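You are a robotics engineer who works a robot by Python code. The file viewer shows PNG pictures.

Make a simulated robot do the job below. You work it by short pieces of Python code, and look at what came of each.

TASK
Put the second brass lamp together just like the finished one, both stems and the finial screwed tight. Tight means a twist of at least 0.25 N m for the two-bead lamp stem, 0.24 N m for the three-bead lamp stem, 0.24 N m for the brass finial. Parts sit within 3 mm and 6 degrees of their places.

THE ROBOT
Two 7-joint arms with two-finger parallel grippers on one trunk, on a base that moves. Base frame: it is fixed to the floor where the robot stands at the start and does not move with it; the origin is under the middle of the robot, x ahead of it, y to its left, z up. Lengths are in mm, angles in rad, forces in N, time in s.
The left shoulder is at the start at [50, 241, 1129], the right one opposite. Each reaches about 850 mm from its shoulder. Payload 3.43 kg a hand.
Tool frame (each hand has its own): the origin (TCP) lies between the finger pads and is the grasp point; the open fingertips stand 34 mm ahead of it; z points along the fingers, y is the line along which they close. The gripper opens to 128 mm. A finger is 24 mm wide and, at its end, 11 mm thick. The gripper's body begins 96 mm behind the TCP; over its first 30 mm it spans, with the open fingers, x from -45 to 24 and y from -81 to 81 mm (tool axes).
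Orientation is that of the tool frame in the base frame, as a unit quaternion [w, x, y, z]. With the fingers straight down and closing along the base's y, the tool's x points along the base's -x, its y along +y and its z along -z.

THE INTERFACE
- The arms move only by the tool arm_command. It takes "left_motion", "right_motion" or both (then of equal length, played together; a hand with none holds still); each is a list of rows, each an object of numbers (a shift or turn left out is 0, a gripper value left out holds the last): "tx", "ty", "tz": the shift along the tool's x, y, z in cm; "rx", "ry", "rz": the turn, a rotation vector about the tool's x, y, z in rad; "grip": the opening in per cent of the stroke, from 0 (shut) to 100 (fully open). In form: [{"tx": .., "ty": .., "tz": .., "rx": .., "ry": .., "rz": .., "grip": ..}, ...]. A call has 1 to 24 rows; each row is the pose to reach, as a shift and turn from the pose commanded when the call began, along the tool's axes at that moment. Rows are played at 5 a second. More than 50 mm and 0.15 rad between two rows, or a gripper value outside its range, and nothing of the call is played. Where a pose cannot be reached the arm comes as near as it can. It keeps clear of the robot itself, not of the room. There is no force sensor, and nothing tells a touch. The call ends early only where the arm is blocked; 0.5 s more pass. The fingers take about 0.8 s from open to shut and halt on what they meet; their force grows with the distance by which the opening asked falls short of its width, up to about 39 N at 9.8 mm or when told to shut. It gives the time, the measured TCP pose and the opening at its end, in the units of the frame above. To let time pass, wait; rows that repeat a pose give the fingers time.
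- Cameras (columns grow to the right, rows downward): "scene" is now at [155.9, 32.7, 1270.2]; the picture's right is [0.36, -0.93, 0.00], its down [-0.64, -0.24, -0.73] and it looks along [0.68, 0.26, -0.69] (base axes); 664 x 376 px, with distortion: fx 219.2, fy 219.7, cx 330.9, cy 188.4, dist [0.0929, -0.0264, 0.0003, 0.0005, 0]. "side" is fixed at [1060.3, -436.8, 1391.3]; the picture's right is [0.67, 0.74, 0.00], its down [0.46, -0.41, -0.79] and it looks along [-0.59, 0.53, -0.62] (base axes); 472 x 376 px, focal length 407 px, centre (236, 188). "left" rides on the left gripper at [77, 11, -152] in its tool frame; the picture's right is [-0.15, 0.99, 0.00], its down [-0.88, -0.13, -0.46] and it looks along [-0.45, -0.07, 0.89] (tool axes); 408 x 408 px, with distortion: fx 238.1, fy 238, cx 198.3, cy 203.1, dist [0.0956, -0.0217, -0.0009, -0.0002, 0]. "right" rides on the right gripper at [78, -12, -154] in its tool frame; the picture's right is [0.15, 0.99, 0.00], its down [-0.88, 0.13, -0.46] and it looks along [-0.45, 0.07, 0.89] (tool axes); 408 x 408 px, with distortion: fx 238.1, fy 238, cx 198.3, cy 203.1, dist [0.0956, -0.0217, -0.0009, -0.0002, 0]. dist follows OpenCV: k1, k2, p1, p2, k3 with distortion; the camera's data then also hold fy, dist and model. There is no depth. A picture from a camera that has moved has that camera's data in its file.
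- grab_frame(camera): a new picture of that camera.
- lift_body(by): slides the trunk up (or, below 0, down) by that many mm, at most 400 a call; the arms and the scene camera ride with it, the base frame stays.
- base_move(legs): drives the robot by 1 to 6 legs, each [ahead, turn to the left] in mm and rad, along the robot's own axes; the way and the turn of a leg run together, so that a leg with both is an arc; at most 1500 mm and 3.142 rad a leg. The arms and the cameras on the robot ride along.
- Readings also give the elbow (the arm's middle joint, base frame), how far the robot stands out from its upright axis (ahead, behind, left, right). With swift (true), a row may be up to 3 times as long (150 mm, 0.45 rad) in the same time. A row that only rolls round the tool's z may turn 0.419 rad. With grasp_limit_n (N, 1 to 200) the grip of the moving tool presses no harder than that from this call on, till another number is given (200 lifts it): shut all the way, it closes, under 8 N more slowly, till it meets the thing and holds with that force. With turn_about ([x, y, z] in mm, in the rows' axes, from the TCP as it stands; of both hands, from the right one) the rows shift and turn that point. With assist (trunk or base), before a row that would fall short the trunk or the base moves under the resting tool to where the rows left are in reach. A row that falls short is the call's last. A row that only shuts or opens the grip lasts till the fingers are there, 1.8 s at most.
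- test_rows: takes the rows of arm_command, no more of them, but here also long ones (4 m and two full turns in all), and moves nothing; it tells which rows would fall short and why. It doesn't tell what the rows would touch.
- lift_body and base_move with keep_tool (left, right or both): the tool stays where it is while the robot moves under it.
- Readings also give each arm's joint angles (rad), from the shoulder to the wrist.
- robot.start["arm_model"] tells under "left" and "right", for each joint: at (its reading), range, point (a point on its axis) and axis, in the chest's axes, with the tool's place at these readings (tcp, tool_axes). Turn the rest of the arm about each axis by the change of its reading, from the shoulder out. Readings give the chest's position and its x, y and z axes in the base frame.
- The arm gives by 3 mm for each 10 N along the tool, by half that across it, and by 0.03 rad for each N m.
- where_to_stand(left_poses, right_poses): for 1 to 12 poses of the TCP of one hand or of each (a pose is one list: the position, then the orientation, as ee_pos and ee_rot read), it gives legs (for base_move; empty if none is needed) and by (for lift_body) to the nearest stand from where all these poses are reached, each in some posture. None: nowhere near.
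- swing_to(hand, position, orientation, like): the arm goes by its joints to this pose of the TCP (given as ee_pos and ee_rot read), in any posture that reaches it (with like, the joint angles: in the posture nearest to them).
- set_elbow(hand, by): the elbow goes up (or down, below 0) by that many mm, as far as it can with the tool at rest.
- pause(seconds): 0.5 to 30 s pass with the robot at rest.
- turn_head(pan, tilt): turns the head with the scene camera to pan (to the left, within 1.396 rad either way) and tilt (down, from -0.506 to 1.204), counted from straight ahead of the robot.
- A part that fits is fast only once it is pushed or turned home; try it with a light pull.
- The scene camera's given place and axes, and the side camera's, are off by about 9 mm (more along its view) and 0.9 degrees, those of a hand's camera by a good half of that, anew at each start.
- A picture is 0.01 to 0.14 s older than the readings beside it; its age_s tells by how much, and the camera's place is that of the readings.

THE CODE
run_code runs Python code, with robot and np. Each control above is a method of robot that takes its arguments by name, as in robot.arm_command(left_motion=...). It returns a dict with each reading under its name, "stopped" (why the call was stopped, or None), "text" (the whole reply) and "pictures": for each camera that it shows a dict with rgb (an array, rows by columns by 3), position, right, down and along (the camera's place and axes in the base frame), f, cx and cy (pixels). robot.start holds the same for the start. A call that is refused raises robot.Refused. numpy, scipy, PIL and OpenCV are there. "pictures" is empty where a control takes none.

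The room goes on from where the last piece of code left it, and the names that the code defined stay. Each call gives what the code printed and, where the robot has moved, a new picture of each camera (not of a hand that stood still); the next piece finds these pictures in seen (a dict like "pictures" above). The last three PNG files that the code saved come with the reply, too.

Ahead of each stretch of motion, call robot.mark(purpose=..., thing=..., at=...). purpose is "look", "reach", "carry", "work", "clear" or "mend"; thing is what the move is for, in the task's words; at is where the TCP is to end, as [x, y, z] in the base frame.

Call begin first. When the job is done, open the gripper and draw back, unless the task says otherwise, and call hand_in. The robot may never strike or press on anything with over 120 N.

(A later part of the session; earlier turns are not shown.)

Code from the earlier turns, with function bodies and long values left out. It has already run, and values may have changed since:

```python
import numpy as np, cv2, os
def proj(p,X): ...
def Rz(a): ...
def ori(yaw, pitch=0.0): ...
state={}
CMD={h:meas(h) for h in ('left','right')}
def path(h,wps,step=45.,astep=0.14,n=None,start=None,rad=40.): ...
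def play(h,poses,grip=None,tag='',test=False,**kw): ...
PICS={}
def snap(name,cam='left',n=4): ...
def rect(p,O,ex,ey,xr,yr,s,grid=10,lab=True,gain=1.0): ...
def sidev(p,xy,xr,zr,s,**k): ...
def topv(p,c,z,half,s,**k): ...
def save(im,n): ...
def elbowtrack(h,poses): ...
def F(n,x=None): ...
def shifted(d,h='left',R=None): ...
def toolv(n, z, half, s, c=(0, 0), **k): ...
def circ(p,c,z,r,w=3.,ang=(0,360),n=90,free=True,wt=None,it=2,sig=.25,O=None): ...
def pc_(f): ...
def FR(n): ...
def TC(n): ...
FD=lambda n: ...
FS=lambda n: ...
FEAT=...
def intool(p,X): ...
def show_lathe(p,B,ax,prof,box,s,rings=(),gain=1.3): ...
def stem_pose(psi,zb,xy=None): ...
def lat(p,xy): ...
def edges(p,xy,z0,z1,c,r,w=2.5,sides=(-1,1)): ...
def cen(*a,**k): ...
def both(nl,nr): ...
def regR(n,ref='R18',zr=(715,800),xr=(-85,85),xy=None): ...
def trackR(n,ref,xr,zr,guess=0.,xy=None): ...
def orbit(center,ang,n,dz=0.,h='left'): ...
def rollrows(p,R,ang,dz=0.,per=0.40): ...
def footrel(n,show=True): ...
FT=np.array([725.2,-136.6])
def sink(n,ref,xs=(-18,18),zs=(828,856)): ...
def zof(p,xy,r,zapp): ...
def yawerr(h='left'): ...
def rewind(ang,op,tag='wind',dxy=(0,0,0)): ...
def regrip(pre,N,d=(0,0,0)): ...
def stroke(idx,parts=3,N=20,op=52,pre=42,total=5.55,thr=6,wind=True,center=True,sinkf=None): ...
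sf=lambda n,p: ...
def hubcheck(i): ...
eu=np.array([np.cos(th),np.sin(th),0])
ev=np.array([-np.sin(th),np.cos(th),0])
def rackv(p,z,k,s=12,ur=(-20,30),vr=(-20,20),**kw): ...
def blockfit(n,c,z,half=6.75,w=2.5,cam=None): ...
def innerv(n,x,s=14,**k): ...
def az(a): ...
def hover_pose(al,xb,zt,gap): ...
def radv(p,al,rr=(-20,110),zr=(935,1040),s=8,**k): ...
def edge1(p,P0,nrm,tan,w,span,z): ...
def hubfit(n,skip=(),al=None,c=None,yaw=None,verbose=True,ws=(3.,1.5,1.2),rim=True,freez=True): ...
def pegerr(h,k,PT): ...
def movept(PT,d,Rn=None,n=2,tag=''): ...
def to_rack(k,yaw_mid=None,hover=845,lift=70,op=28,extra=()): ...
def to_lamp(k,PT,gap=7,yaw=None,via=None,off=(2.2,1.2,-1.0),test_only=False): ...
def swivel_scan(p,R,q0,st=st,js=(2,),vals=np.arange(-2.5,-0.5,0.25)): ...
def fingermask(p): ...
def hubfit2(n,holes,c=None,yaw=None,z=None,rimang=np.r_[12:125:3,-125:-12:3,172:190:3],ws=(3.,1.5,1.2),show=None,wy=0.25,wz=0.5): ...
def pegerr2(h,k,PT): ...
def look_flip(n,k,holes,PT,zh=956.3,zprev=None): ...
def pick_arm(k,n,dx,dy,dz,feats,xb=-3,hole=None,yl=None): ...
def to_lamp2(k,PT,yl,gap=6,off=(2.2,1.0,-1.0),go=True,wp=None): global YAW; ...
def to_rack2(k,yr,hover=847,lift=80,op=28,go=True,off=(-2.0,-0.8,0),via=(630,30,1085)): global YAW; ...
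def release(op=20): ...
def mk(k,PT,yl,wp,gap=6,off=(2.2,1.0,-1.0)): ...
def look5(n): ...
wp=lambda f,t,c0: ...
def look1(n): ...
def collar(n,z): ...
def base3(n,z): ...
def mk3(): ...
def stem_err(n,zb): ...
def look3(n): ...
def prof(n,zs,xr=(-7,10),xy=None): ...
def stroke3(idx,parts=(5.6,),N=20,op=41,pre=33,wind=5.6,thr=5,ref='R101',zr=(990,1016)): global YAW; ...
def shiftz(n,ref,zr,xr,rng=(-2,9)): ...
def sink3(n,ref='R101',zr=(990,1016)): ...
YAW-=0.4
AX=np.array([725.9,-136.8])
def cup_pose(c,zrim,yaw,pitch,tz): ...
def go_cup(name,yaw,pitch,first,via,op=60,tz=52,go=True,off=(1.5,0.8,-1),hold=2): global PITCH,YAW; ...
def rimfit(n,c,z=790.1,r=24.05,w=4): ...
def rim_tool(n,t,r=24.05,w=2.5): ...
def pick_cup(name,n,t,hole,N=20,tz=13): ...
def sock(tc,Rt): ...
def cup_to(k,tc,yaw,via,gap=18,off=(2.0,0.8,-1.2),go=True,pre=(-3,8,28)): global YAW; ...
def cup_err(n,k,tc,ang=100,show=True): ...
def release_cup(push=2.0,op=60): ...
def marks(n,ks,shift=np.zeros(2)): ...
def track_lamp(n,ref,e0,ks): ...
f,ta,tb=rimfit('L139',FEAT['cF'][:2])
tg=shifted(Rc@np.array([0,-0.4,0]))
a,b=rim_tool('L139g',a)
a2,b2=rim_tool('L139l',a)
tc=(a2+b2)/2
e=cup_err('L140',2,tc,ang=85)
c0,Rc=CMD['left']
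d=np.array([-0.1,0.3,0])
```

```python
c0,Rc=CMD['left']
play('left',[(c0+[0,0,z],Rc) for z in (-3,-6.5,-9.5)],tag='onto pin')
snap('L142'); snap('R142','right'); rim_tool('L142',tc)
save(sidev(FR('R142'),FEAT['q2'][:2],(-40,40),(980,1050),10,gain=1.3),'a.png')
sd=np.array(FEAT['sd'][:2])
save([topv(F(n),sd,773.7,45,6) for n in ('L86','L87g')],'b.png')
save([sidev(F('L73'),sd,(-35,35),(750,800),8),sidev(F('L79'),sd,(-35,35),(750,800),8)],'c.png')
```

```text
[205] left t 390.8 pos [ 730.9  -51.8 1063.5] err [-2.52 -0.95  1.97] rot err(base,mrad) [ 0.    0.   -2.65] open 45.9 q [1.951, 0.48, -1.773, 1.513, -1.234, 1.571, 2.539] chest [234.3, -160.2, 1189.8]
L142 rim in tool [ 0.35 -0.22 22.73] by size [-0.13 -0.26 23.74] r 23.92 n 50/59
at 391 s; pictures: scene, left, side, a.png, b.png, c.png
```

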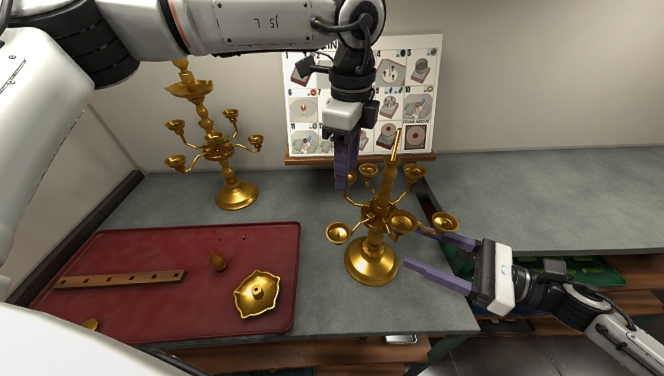

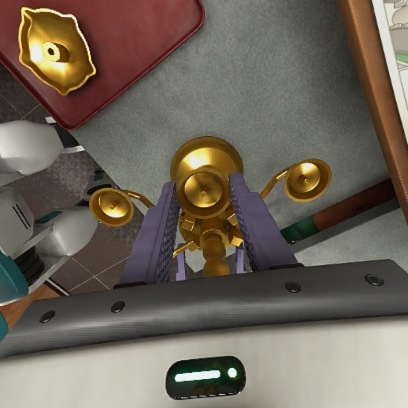

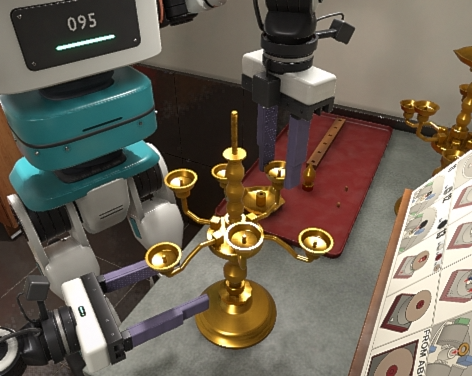

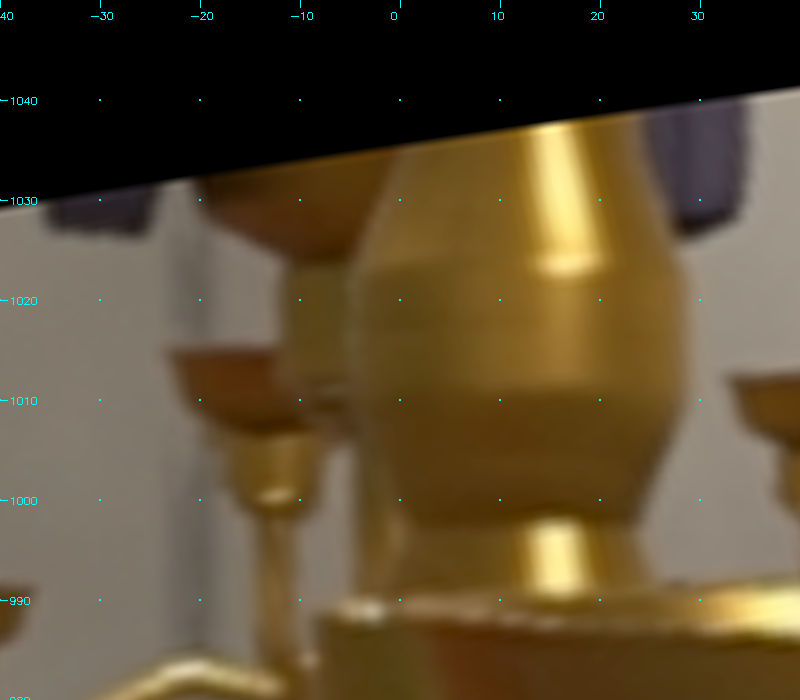

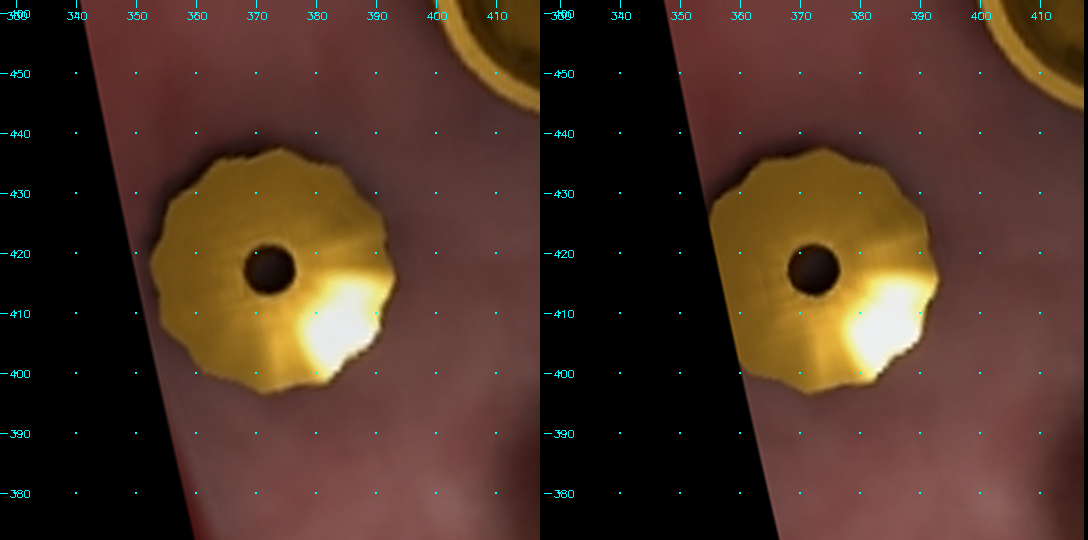

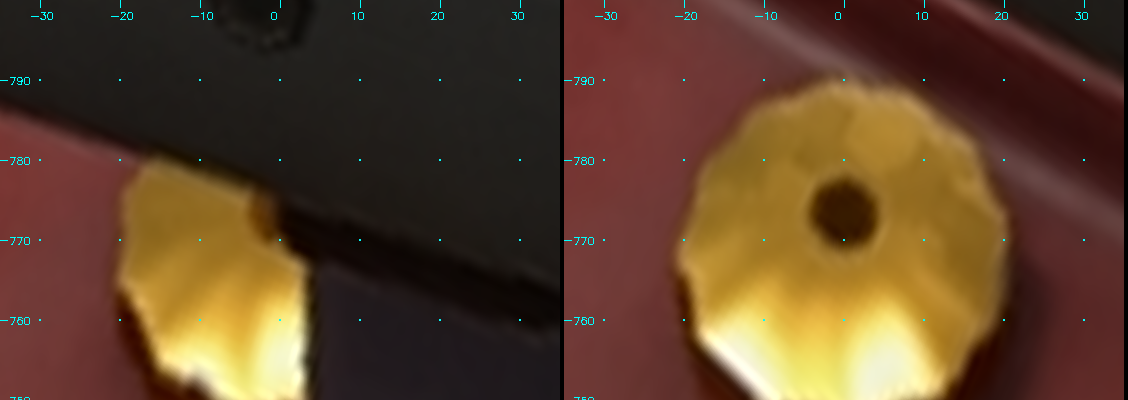

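```python
release_cup(push=1.5)
c0,Rc=CMD['left']; y0=YAW; yr=np.radians(191); f=lambda s: ori(y0+(yr-y0)*s)
hov=np.r_[sd,833.]+[3.0,1.2,0]
ps=path('left',[(c0+[0,3,42],f(0)),([660,70,1075],f(0.25)),([450,310,925],f(0.85)),(hov+[5,-10,35],f(1)),(hov,f(1))],rad=30,astep=0.148)
r=play('left',ps+[(hov-[0,0,34],f(1))],test=True); assert 'every row' in r['text']
robot.mark(purpose='reach',thing='small scalloped disc',at=[*sd,800])
play('left',ps,grip=[60]*3+[52]*(len(ps)-3),tag='over small disc'); YAW=yr
snap('L143'); snap('R143','right'); snap('D143','side')
p=F('L143'); fh=circ(p,sd,774.0,4.2,3.5,free=False); fh=circ(p,fh['c'],774.0,4.2,1.2); print(pc_(fh),intool(p,[*fh['c'],774]))
save(rect(p,[0,0,768.],eu,ev,(450,550),(200,300),7,grid=10),'a.png')
save([sidev(FD('D143'),FEAT['q2'][:2],(-40,40),(980,1070),7),sidev(FR('R143'),FEAT['q2'][:2],(-40,40),(980,1070),7)],'b.png')
```

```text
[206] left t 391.3 pos [ 730.6  -52.2 1061.2] err [-2.82 -1.35  1.17] rot err(base,mrad) [ 0.    0.   -2.65] open 45.9 q [1.95, 0.48, -1.775, 1.513, -1.236, 1.569, 2.541] chest [234.2, -160.2, 1189.8]
[207] left t 392.4 pos [ 731.2  -51.4 1063.3] err [-2.22 -0.55  1.77] rot err(base,mrad) [ 0.    0.   -2.65] open 60.1 q [1.951, 0.48, -1.773, 1.513, -1.236, 1.569, 2.541] chest [234.2, -160.2, 1189.8]
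18 every row is in reach
[208] left t 396.4 pos [375.2 417.4 832. ] err [-0.07 -0.98 -1.  ] rot err(base,mrad) [-2.18  1.8  -3.79] open 52.2 q [1.84, 2.372, -2.044, 1.977, -1.864, 1.395, -0.099] chest [233.8, -159.2, 1190.8]
(370.31, 416.69) z 774.0 r 4.33 n 90/90 rms 0.11 [-4.82 -0.22 58.01]
at 396 s; pictures: scene, left, side, a.png, b.png
```

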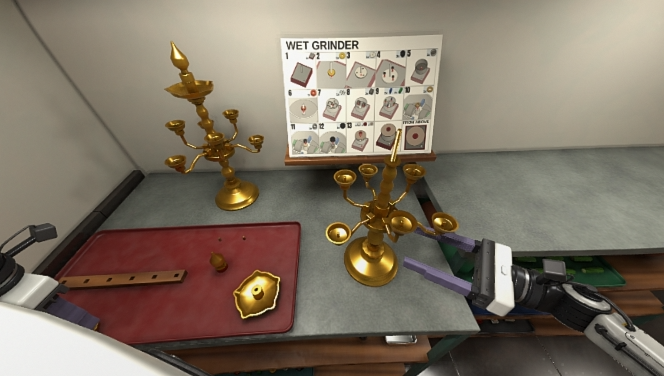

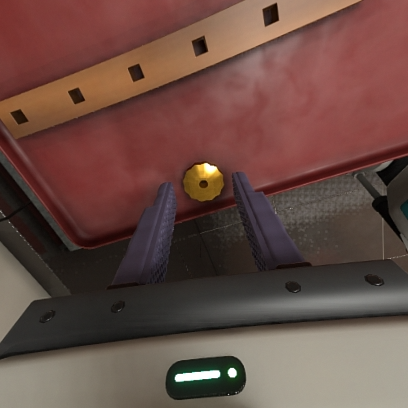

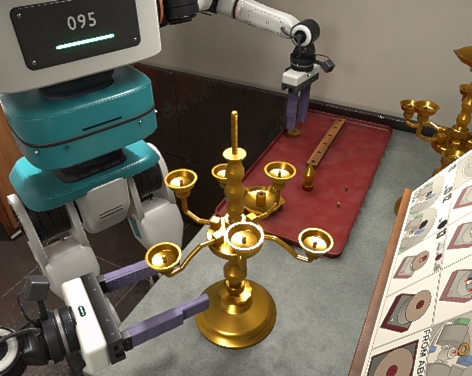

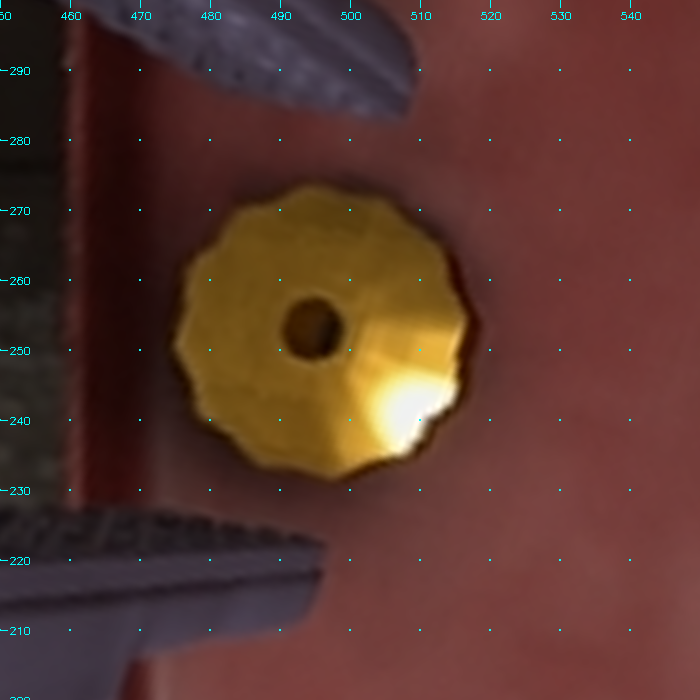

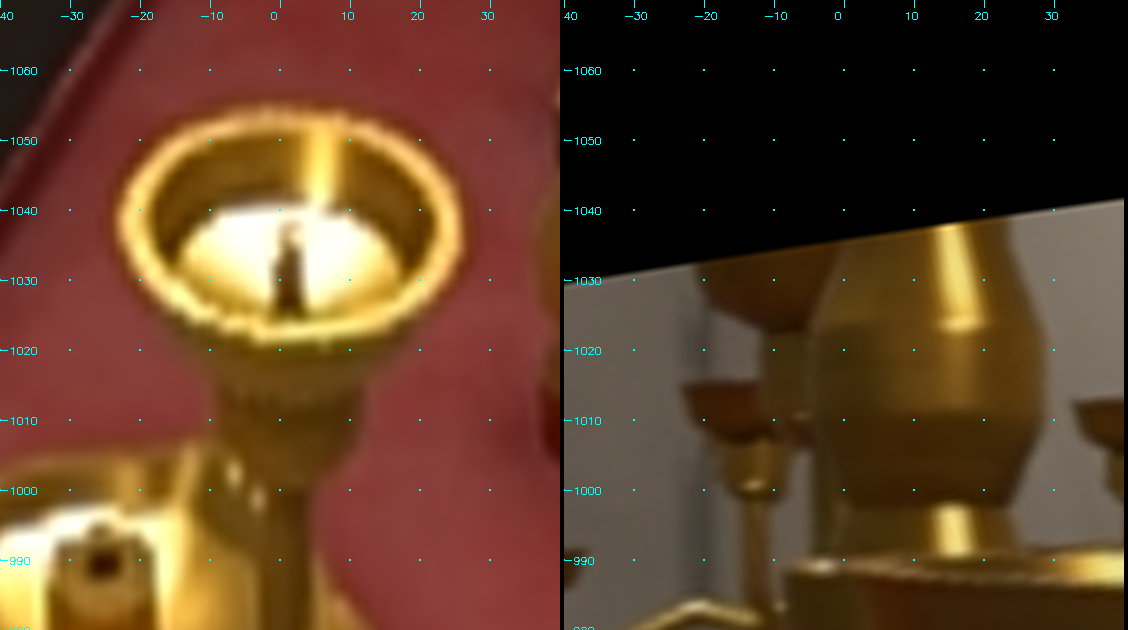

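```python
c0,Rc=CMD['left']; tg=shifted(Rc@np.array([-3.2,0,31.8]))
play('left',[(tg[0]+[0,0,20],Rc),(tg[0]+[0,0,7],Rc),(tg[0]+[0,0,2],Rc),tg],grip=[52,50,48,48],tag='down to disc')
snap('L144'); p=F('L144'); fh=circ(p,sd-[1.5,0],774.0,4.2,3.5,free=False); fh=circ(p,fh['c'],774.0,4.2,1.2); t_sd=intool(p,[*fh['c'],774]); print(pc_(fh),t_sd)
save(toolv('L144',t_sd[2]+4,35,9),'a.png')
```

```text
[209] left t 397.7 pos [370.  417.5 800.4] err [-2.13 -0.27 -0.8 ] rot err(base,mrad) [-2.38  3.79 -1.61] open 50.4 q [1.784, 2.328, -2.152, 1.927, -1.873, 1.237, -0.082] chest [232.2, -159.7, 1194.3]
(369.61, 416.82) z 774.0 r 4.31 n 90/90 rms 0.08 [-0.39  0.62 26.4 ]
at 398 s; pictures: scene, left, side, a.png
```

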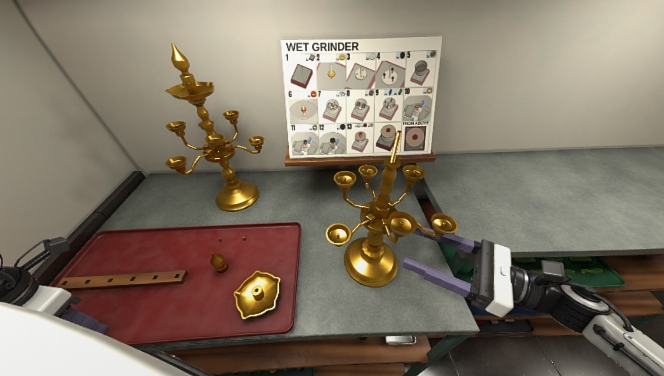

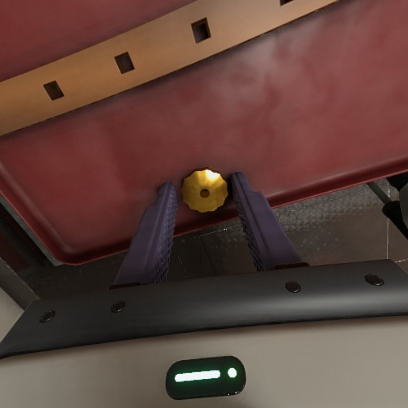

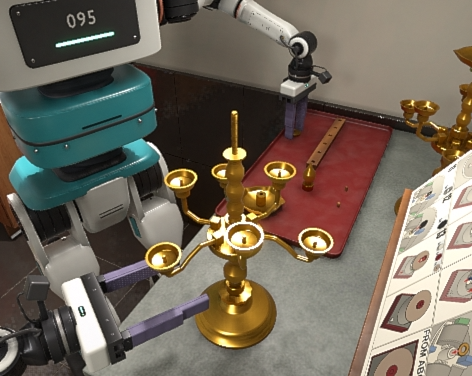

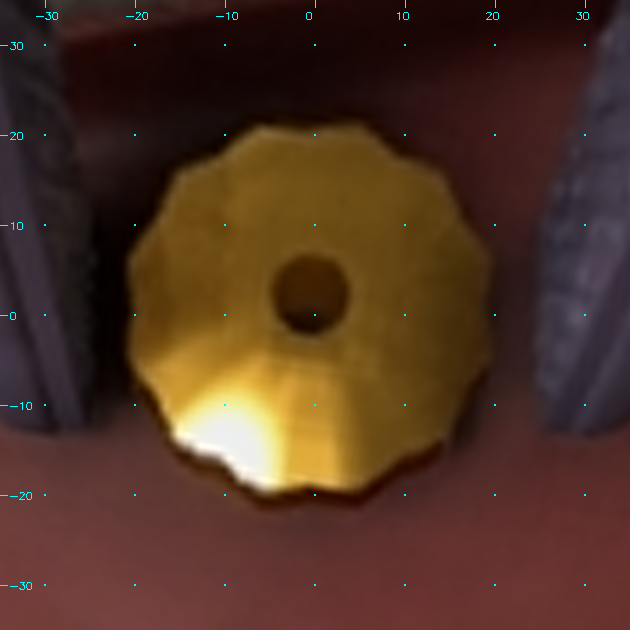

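```python
c0,Rc=CMD['left']; tg=shifted(Rc@np.array([0,0.4,0.6]))
play('left',[tg,tg,tg],grip=[43,0,0],tag='grip disc',grasp_limit_n=20)
def sdhole(n,t):
    f=circ(TC(n),t[:2],t[2],4.3,2.5,free=False); f=circ(TC(n),f['c'],t[2],4.3,1.2); print(n,'hole',pc_(f)); return np.r_[f['c'],t[2]]
snap('L145'); t1=sdhole('L145',t_sd-[0,0,0.5])
robot.mark(purpose='carry',thing='small scalloped disc',at=[*AX,1138])
c0,Rc=CMD['left']
play('left',[(c0+[0,0,z],Rc) for z in (3,10,20)],tag='lift disc')
snap('L146'); t2=sdhole('L146',t1)
save([toolv('L145',t1[2]+4,30,9),toolv('L146',t1[2]+4,30,9)],'a.png')
for n in ('L121','L129','L140'):
    p=F(n); print(n,np.ravel(proj(p,[*AX,1102])),np.ravel(proj(p,[*AX,1159])))
save([sidev(FD('D143'),AX,(-30,30),(1080,1180),7),sidev(FS('S121'),AX,(-30,30),(1080,1180),7)],'b.png')
```

```text
[210] left t 399.3 pos [371.2 416.2 800.7] err [-1.   -1.18  0.1 ] rot err(base,mrad) [-2.38  3.79 -1.61] open 39.5 q [1.784, 2.327, -2.154, 1.93, -1.874, 1.236, -0.077] chest [232.2, -159.6, 1194.3]
L145 hole (-0.37, -0.16) z 25.9 r 4.31 n 90/90 rms 0.09
[211] left t 400.3 pos [369.9 415.  820.4] err [-2.3  -2.38 -0.2 ] rot err(base,mrad) [-0.38  3.98 -1.61] open 39.5 q [1.745, 2.344, -2.075, 1.97, -1.843, 1.279, -0.077] chest [232.2, -159.7, 1194.3]
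L146 hole (-0.38, -0.09) z 25.9 r 4.23 n 90/90 rms 0.16
L121 [212.87 243.26] [218.35 292.78]
L129 [213.07 297.65] [218.62 370.78]
L140 [217.39 287.71] [224.07 353.29]
at 400 s; pictures: scene, left, side, a.png, b.png
```

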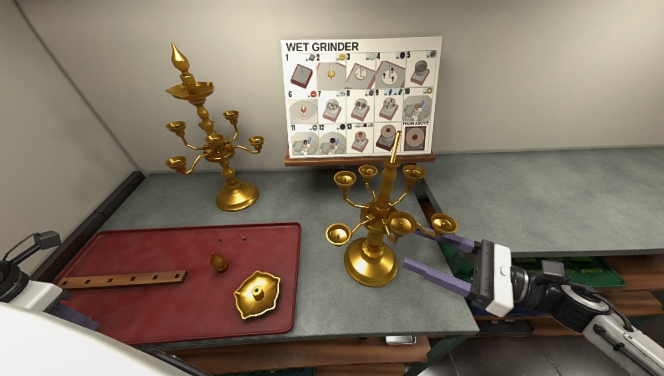

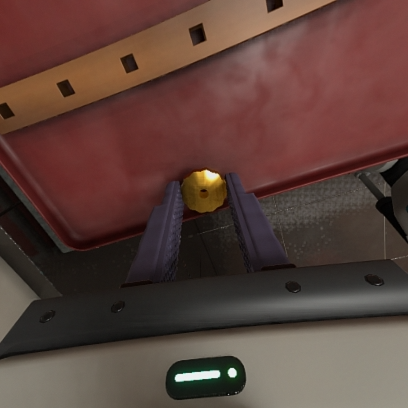

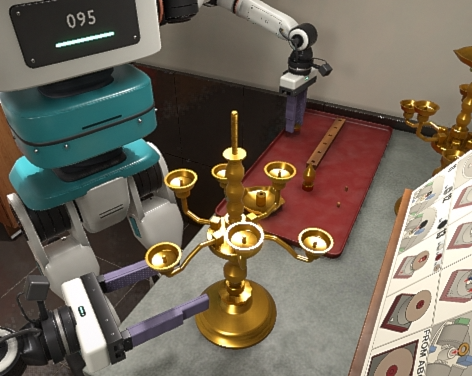

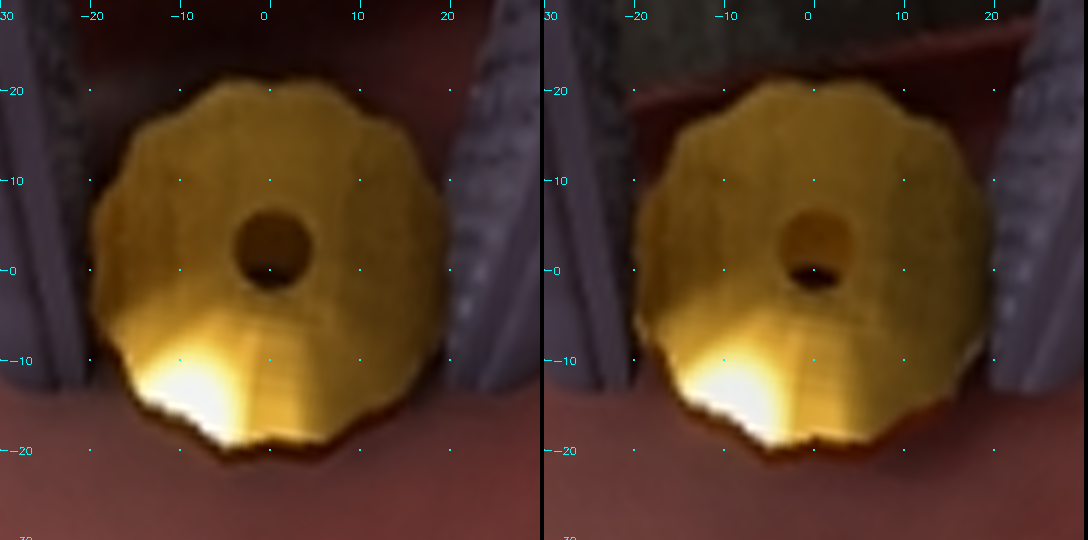

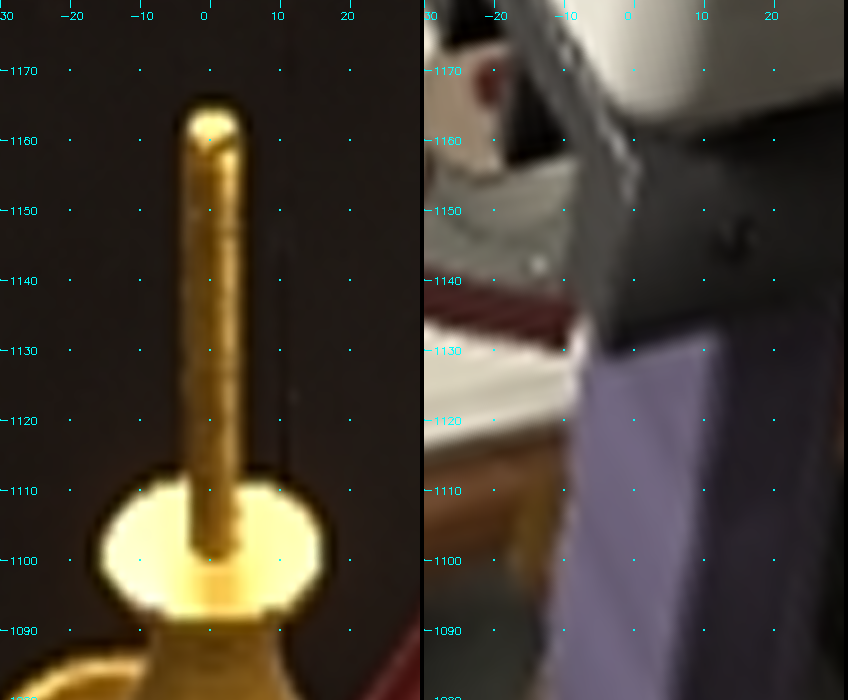

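```python
PD=np.array([-0.38,-0.12,35.5])
def to_top(P,gap,yl,via,pre=(-10,16,14),off=(2.3,1.2,-1.0),go=True,ztop=1161.,down=66,step=42):
    global YAW
    y0=YAW; f=lambda s: ori(y0+(yl-y0)*s); R=f(1); c0,_=CMD['left']
    tgt=np.r_[AX,ztop+gap]-R@P+off
    ps=path('left',[(c0+[3,-10,45],f(0.03))]+[(p_,f(s)) for p_,s in via]+[(tgt+pre,f(0.99)),(tgt+[0,0,5],R)],step=step,rad=30,astep=0.148)+[(tgt,R)]
    r=play('left',ps+[(tgt-[0,0,down],R)],test=True); assert 'every row' in r['text']
    if not go:
        for p_,R_ in ps[-9:]: print(np.round(p_),'bottom z %.0f r %.0f'%(p_[2]-P[2],np.linalg.norm(p_[:2]-AX)))
        return ps
    play('left',ps,tag='over top stud'); YAW=yl
via=[([480,270,960],0.3),([640,20,1150],0.75),([685,-65,1212],0.9)]
ps=to_top(PD,9,2.41,via,go=False); elbowtrack('left',ps[::3])
```

```text
22 every row is in reach
[ 609.   68. 1113.] bottom z 1078 r 236
[ 628.   39. 1136.] bottom z 1100 r 201
[ 646.    9. 1158.] bottom z 1123 r 166
[ 662.  -22. 1181.] bottom z 1145 r 131
[ 679.  -53. 1203.] bottom z 1168 r 96
[ 699.  -87. 1215.] bottom z 1179 r 56
[ 720. -123. 1216.] bottom z 1180 r 15
[ 728. -136. 1210.] bottom z 1174 r 3
[ 728. -136. 1204.] bottom z 1169 r 3
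[374. 412. 845.] [ 1.73  2.35 -1.99  2.01 -1.81  1.34 -0.08] 0.0 elbow uv [ 208.  262. 1154.]
[431. 334. 916.] [ 1.74  2.22 -1.82  2.27 -1.72  1.55  0.13] 0.0 elbow uv [ 248.  272. 1160.]
[495. 246. 978.] [ 1.82  1.87 -1.7   2.38 -1.54  1.7   0.42] 0.0 elbow uv [ 356.  272. 1174.]
[ 552.  157. 1046.] [ 1.93  1.42 -1.6   2.3  -1.32  1.77  0.66] 0.0 elbow uv [ 477.  222. 1217.]
[ 609.   68. 1113.] [ 2.    0.99 -1.54  2.04 -1.18  1.81  0.71] 0.0 elbow uv [ 553.  129. 1272.]
[ 662.  -22. 1181.] [ 2.05  0.6  -1.5   1.64 -1.13  1.87  0.59] 0.0 elbow uv [ 579.   20. 1319.]
[ 720. -123. 1216.] [ 2.07  0.19 -1.51  1.1  -1.18  1.92  0.31] 0.0 elbow uv [ 562. -105. 1343.]
at 400 s; pictures: scene, side
```

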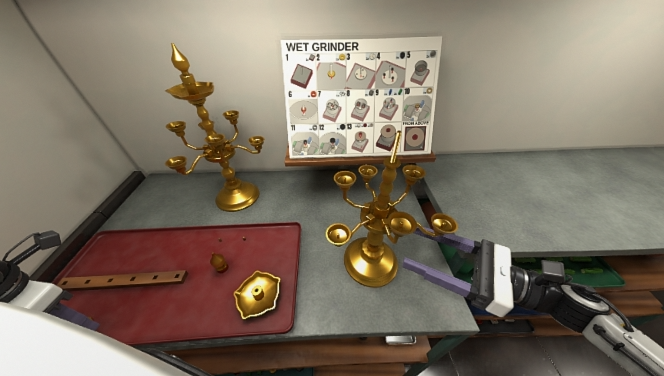

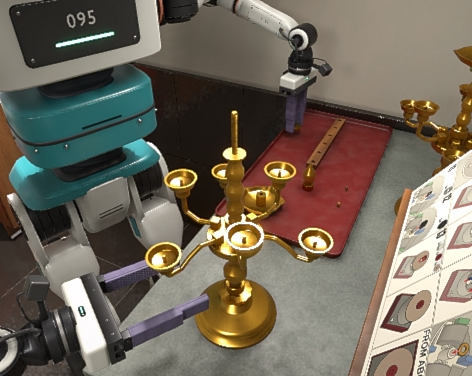

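```python
to_top(PD,9,2.41,via)
def look_top(n,P,zc=1101.5,rc=15.05):
    snap('L%d'%n); snap('D%d'%n,'side'); snap('S%d'%n,'scene')
    p=F('L%d'%n); X=p['tcp']+p['Rt']@P; ca=np.degrees(np.arctan2(p['Rt'][1,0],p['Rt'][0,0]))
    f=circ(p,AX,zc,rc,3.5,ang=[(ca-85,ca+85)],free=False); f=circ(p,f['c'],zc,rc,1.5,ang=[(ca-85,ca+85)],free=False)
    e=X[:2]-f['c']; print('collar',pc_(f),'part bottom z %.1f; err along cam %.2f across %.2f'%(X[2],e@az(np.radians(ca))[:2],e@az(np.radians(ca+90))[:2]),e)
    print('foot rel',footrel('L%d'%n,False)-(X-p['tcp'])[:2])
    save(topv(p,AX,zc,30,10),'b.png')
    save([sidev(FD('D%d'%n),AX,(-40,40),(1130,1200),9),sidev(FS('S%d'%n),AX,(-40,40),(1130,1200),9,gain=1.3)],'a.png')
    return e
e=look_top(147,PD); sdhole('L147',t2)
```

```text
22 every row is in reach
[212] left t 404.8 pos [ 725.2 -139.  1203.5] err [-3.2  -3.06 -1.  ] rot err(base,mrad) [-2.58 -1.15 -0.46] open 0.0 q [2.121, 0.152, -1.646, 1.093, -1.087, 1.824, 0.286] chest [232.1, -159.6, 1194.6]
collar (726.39, -137.15) z 1101.5 r 15.05 n 35/42 rms 0.17 part bottom z 1168.0; err along cam 0.04 across -2.03 [-1.33 -1.54]
foot rel [0.43 3.79]
L147 hole (0.14, -2.45) z 25.9 r 4.66 n 54/90 rms 0.34
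at 405 s; pictures: scene, left, side, b.png, a.png
```

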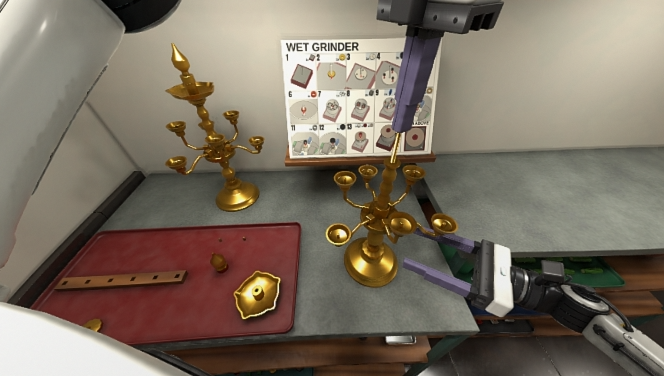

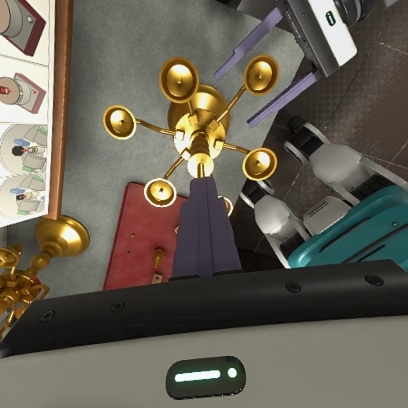

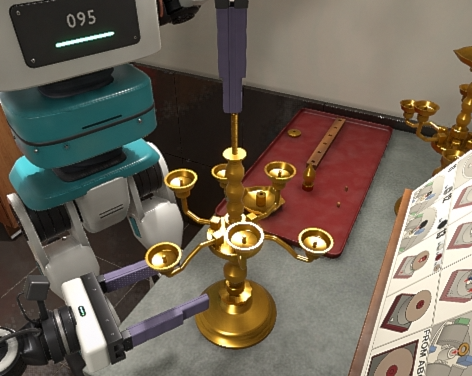

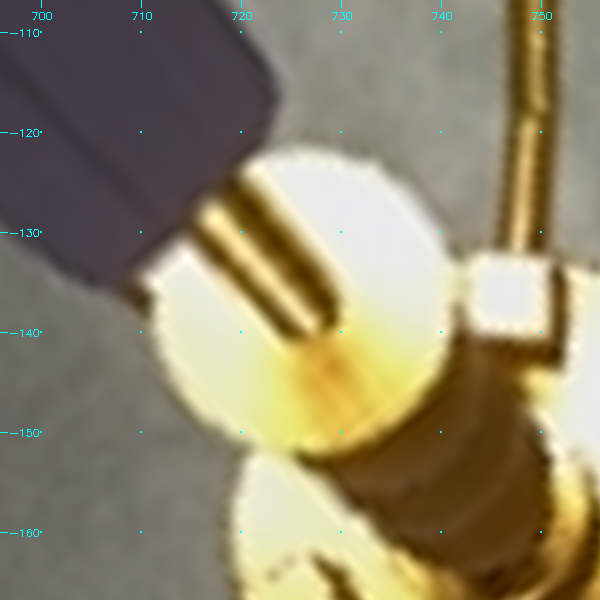

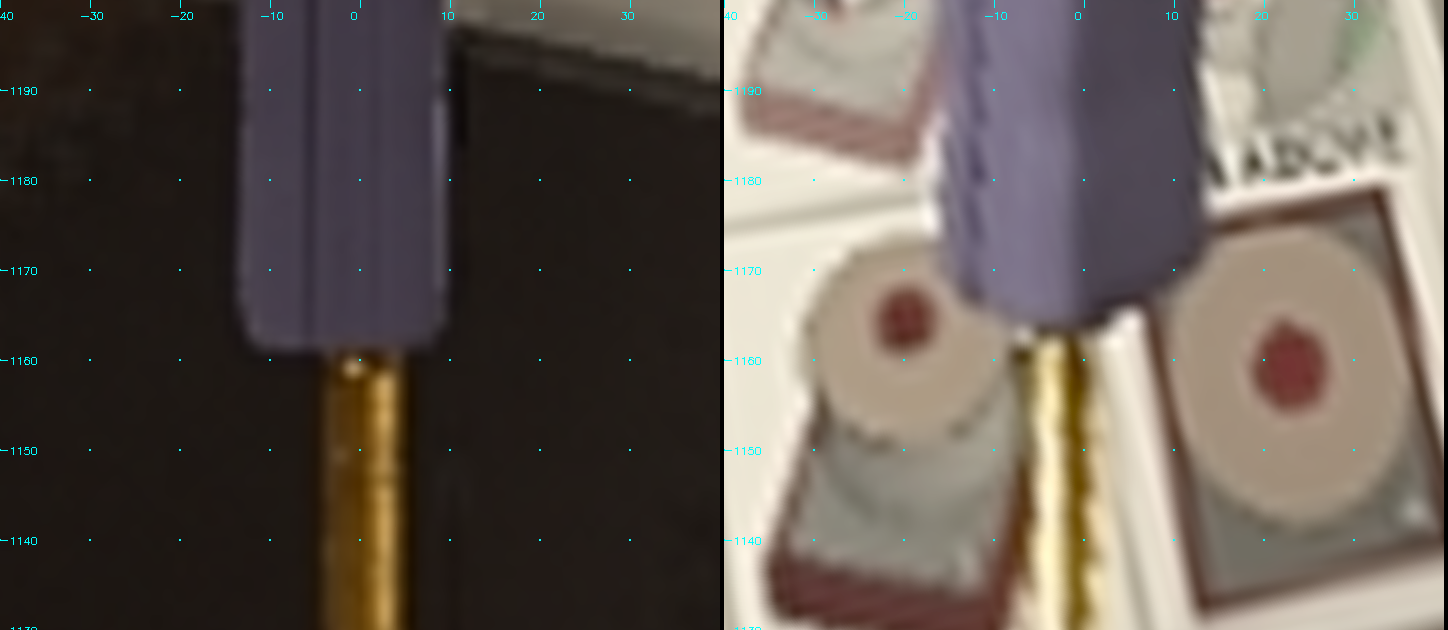

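```python
snap('S148','scene',8); snap('D148','side',8)
save([PICS['S148']['rgb'],PICS['D148']['rgb']],'a.png')
save([topv(FS('S148'),sd,770,50,5,gain=1.3),topv(FD('D148'),sd,770,50,5,gain=1.3)],'b.png')
save([toolv('L145',35.5,45,5),toolv('L146',35.5,45,5)],'c.png')
print([k for k in PICS if k[0] in 'SD'])
```

```text
['S0', 'D0', 'S1', 'S2', 'D2', 'S3', 'D3', 'S6', 'D6', 'S12', 'D12', 'D16', 'S18', 'D18', 'S38', 'S39', 'D45', 'D46', 'D66', 'S66', 'S67', 'S68', 'S69', 'S70', 'S72', 'S74', 'S75', 'S76', 'S77', 'S78', 'S79', 'S81', 'S86', 'S88', 'S93', 'D93', 'S109', 'S115', 'D119', 'D120', 'D121', 'S121', 'D136', 'D137', 'D143', 'D147', 'S147', 'S148', 'D148']
at 405 s; pictures: a.png, b.png, c.png
```

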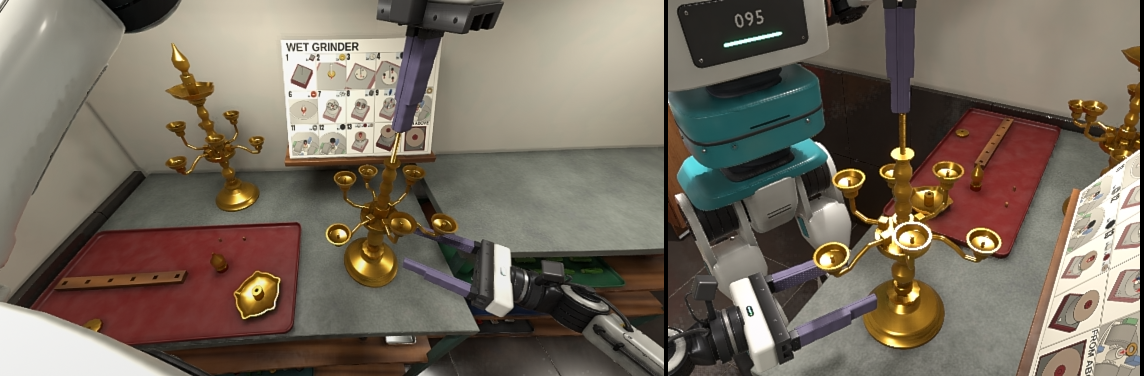

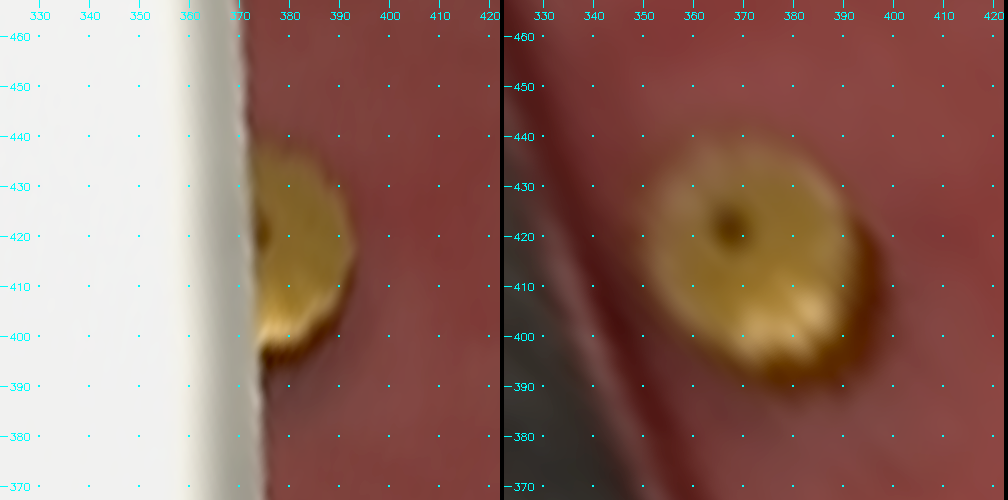

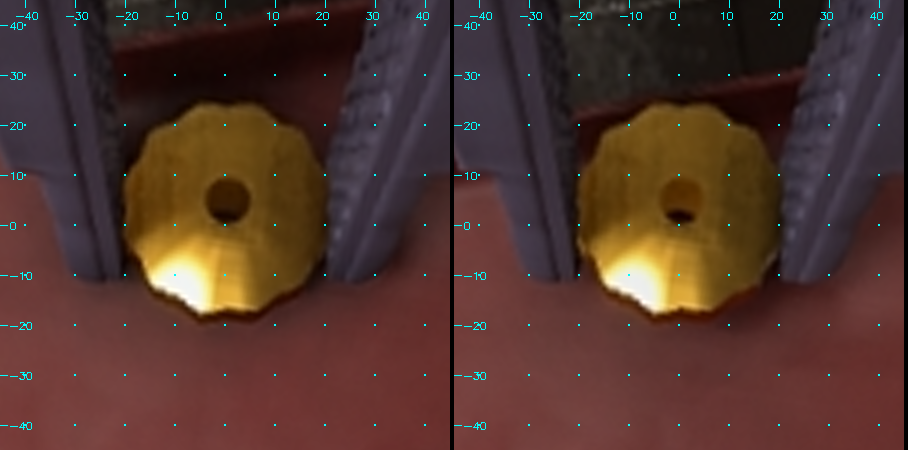

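```python
save([PICS['L144']['rgb'],PICS['L145']['rgb'],PICS['L146']['rgb']],'a.png')
for n in ['L144','L145','L146','L147']:
    s=PICS[n]['state']; print(n,{k:s[k] for k in s if k in('time','left_ee_pos','left_opening','left_gripper','t')})
print(state.keys())
snap('R148','right',6)
save([PICS['R148']['rgb'],sidev(FR('R148'),FT,(-50,50),(790,850),8,gain=1.4)],'b.png')
print([k for k in PICS if k[0] in 'R'])
```

```text
L144 {'left_ee_pos': [370.0, 417.5, 800.4], 'left_opening': 50.4}
L145 {'left_ee_pos': [371.2, 416.2, 800.7], 'left_opening': 39.5}
L146 {'left_ee_pos': [369.9, 415.0, 820.4], 'left_opening': 39.5}
L147 {'left_ee_pos': [725.2, -139.0, 1203.5], 'left_opening': 0.0}
dict_keys(['stopped', 'time_s', 'left_ee_pos', 'left_ee_rot', 'left_opening', 'left_joint angles', 'left_elbow', 'right_ee_pos', 'right_ee_rot', 'right_opening', 'right_joint angles', 'right_elbow', 'trunk travel left (down, up)', 'robot x, y, heading', 'stands out', 'chest position', 'chest axes', 'head pan, tilt', "left joints allow a turn about the tool's z of", 'taken', "right joints allow a turn about the tool's z of"])
['R0', 'R1', 'R3', 'R6', 'R7', 'R8', 'R9', 'R10', 'R12', 'R16', 'R18', 'R19', 'R20', 'R21', 'R22', 'R23', 'R24', 'R25', 'R26', 'R27', 'R28', 'R29', 'R30a', 'R30', 'R31a', 'R31b', 'R31c', 'R32a', 'R32b', 'R32c', 'R32d', 'R33a', 'R33b', 'R33c', 'R33d', 'R34', 'R35', 'R38', 'R39', 'R40', 'R41', 'R42', 'R46', 'R47', 'R48', 'R49', 'R50', 'R51', 'R55', 'R56', 'R57', 'R58', 'R59', 'R60', 'R61', 'R62', 'R66', 'R67', 'R68', 'R69', 'R70', 'R71', 'R72', 'R74', 'R75', 'R76', 'R77', 'R78', 'R79', 'R81', 'R82', 'R83', 'R84', 'R85', 'R86', 'R88', 'R89', 'R90', 'R91', 'R92', 'R93', 'R98', 'R99', 'R100', 'R101', 'R102', 'R103', 'R104a', 'R105a', 'R106a', 'R106b', 'R107a', 'R107b', 'R107c',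 'R108a', 'R108b', 'R109', 'R111', 'R112', 'R113', 'R114', 'R115', 'R117', 'R119', 'R120', 'R121', 'R124', 'R125', 'R126', 'R127', 'R129', 'R130', 'R131', 'R132', 'R134', 'R135', 'R136', 'R137', 'R140', 'R141', 'R142', 'R143', 'R148']
at 405 s; pictures: a.png, b.png
```

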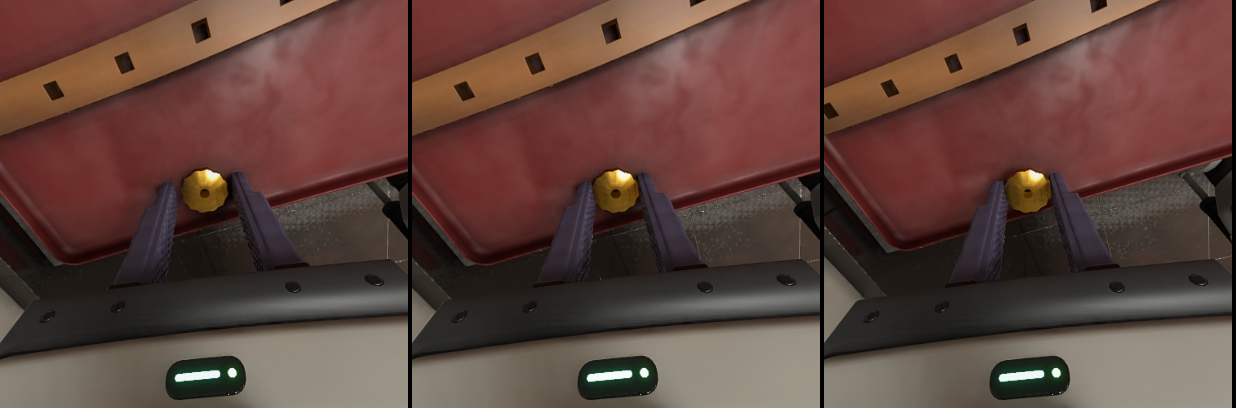

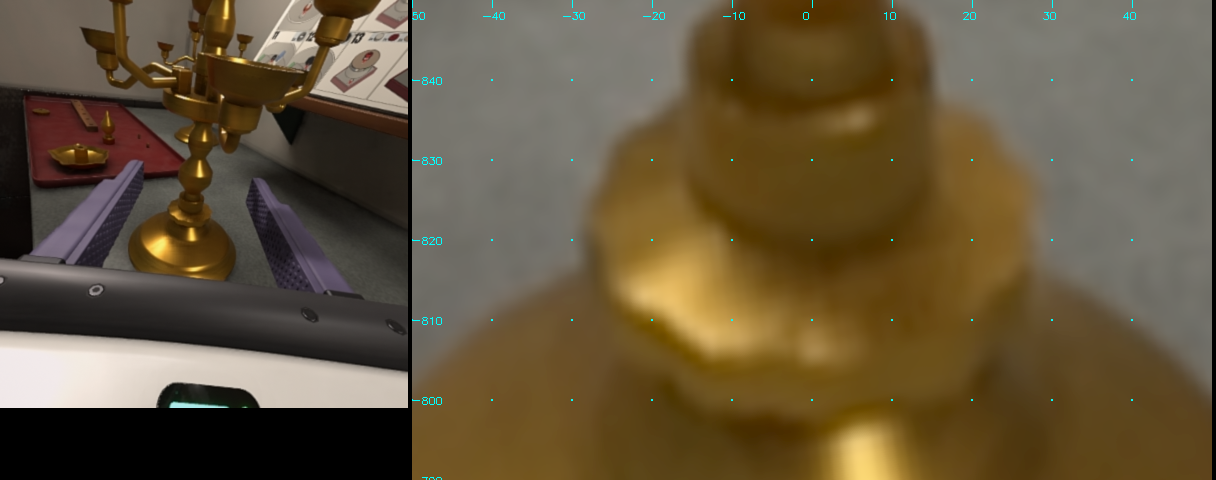

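```python
snap('R148','right',24)
p=FR('R148')
save([sidev(p,sd,(-35,35),(750,795),8,gain=1.4),sidev(p,(574,242),(-35,35),(750,850),6,gain=1.4)],'a.png')
save([sidev(p,(543.3,108.4),(-70,70),(740,830),8,gain=1.4)],'b.png')
print(p['position'])
# large disc as it was gripped
for k in PICS:
    if k[0]=='L':
        s=PICS[k].get('state')
        if s and s['left_ee_pos'][2]<830 and s['left_ee_pos'][0]<420: print(k,s['left_ee_pos'],s['left_opening'],s['time_s'])
```

```text
[ 669.88 -385.05  989.39]
L4 [365.6, 509.8, 799.5] 71.8 13.4
L5 [365.2, 512.1, 799.4] 55.0 15.6
L144 [370.0, 417.5, 800.4] 50.4 397.7
L145 [371.2, 416.2, 800.7] 39.5 399.3
L146 [369.9, 415.0, 820.4] 39.5 400.3
at 405 s; pictures: a.png, b.png
```

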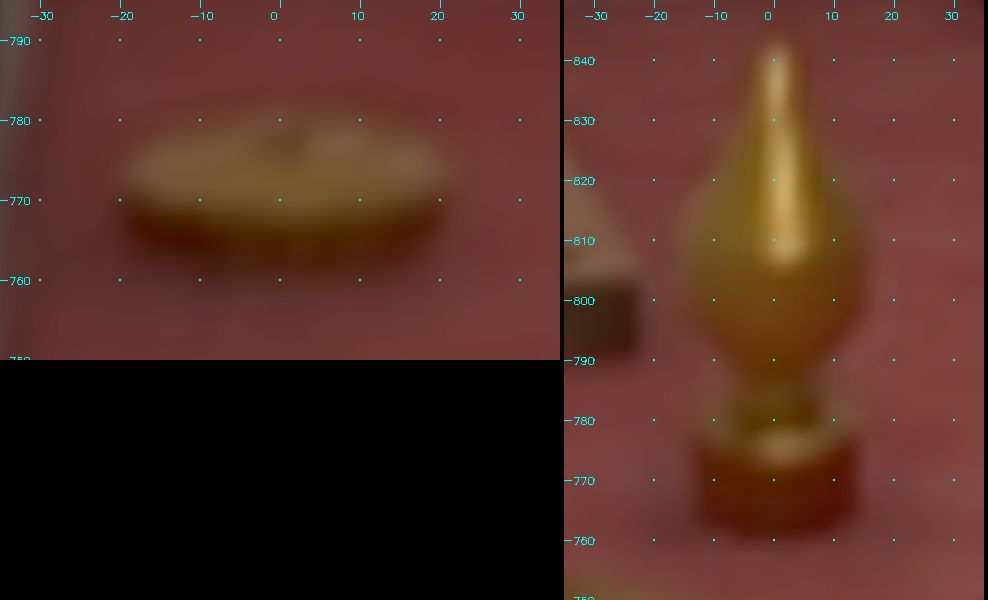

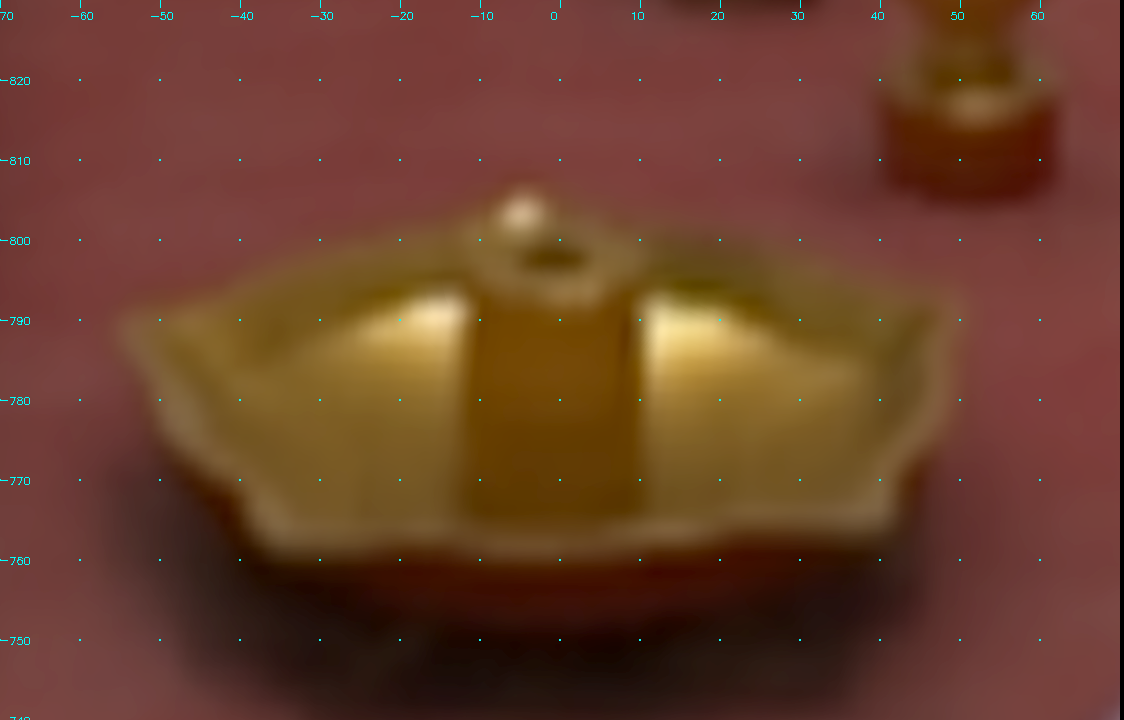

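```python
for n in ['D143','D148']:
    f=circ(FD(n),sd,770,20,5,wt=(0,1,0),free=False); print(n,pc_(f))
    f=circ(FD(n),sd,774,4,4,wt=(-1,-1,0),free=False); print(n,'hole',pc_(f))
save([topv(FD(n),sd,774,35,6,gain=1.3) for n in ['D143','D148']],'a.png')
t=np.array([-0.4,-0.1,25.8])
sdhole('L145',t); sdhole('L146',t)
for n in ['L145','L146']:
    f=circ(TC(n),(0,0),30.5,20,2,wt=(0,1,0)); print(n,pc_(f))
for n in ['L5','L6']:
    if n in PICS:
        f=circ(TC(n),(0,0),29,27.5,3,wt=(0,1,0)); print(n,pc_(f),PICS[n]['state']['left_opening'])
```

```text
D143 (369.51, 419.55) z 770.0 r 20.00 n 51/90 rms 0.30
D143 hole (371.73, 417.13) z 774.0 r 4.00 n 71/90 rms 0.16
D148 (371.01, 418.33) z 770.0 r 20.00 n 59/90 rms 0.28
D148 hole (372.47, 416.23) z 774.0 r 4.00 n 68/90 rms 0.22
L145 hole (-0.32, -0.16) z 25.8 r 4.31 n 90/90 rms 0.09
L146 hole (-0.33, -0.09) z 25.8 r 4.23 n 90/90 rms 0.16
L145 (-1.03, -0.15) z 30.5 r 20.18 n 70/90 rms 0.37
L146 (-1.05, 0.03) z 30.5 r 20.15 n 65/90 rms 0.37
L5 (-0.07, -0.26) z 29.0 r 28.33 n 49/90 rms 0.32 55.0
L6 (-0.21, 0.11) z 29.0 r 28.00 n 25/90 rms 0.35 55.0
at 405 s; pictures: a.png
```

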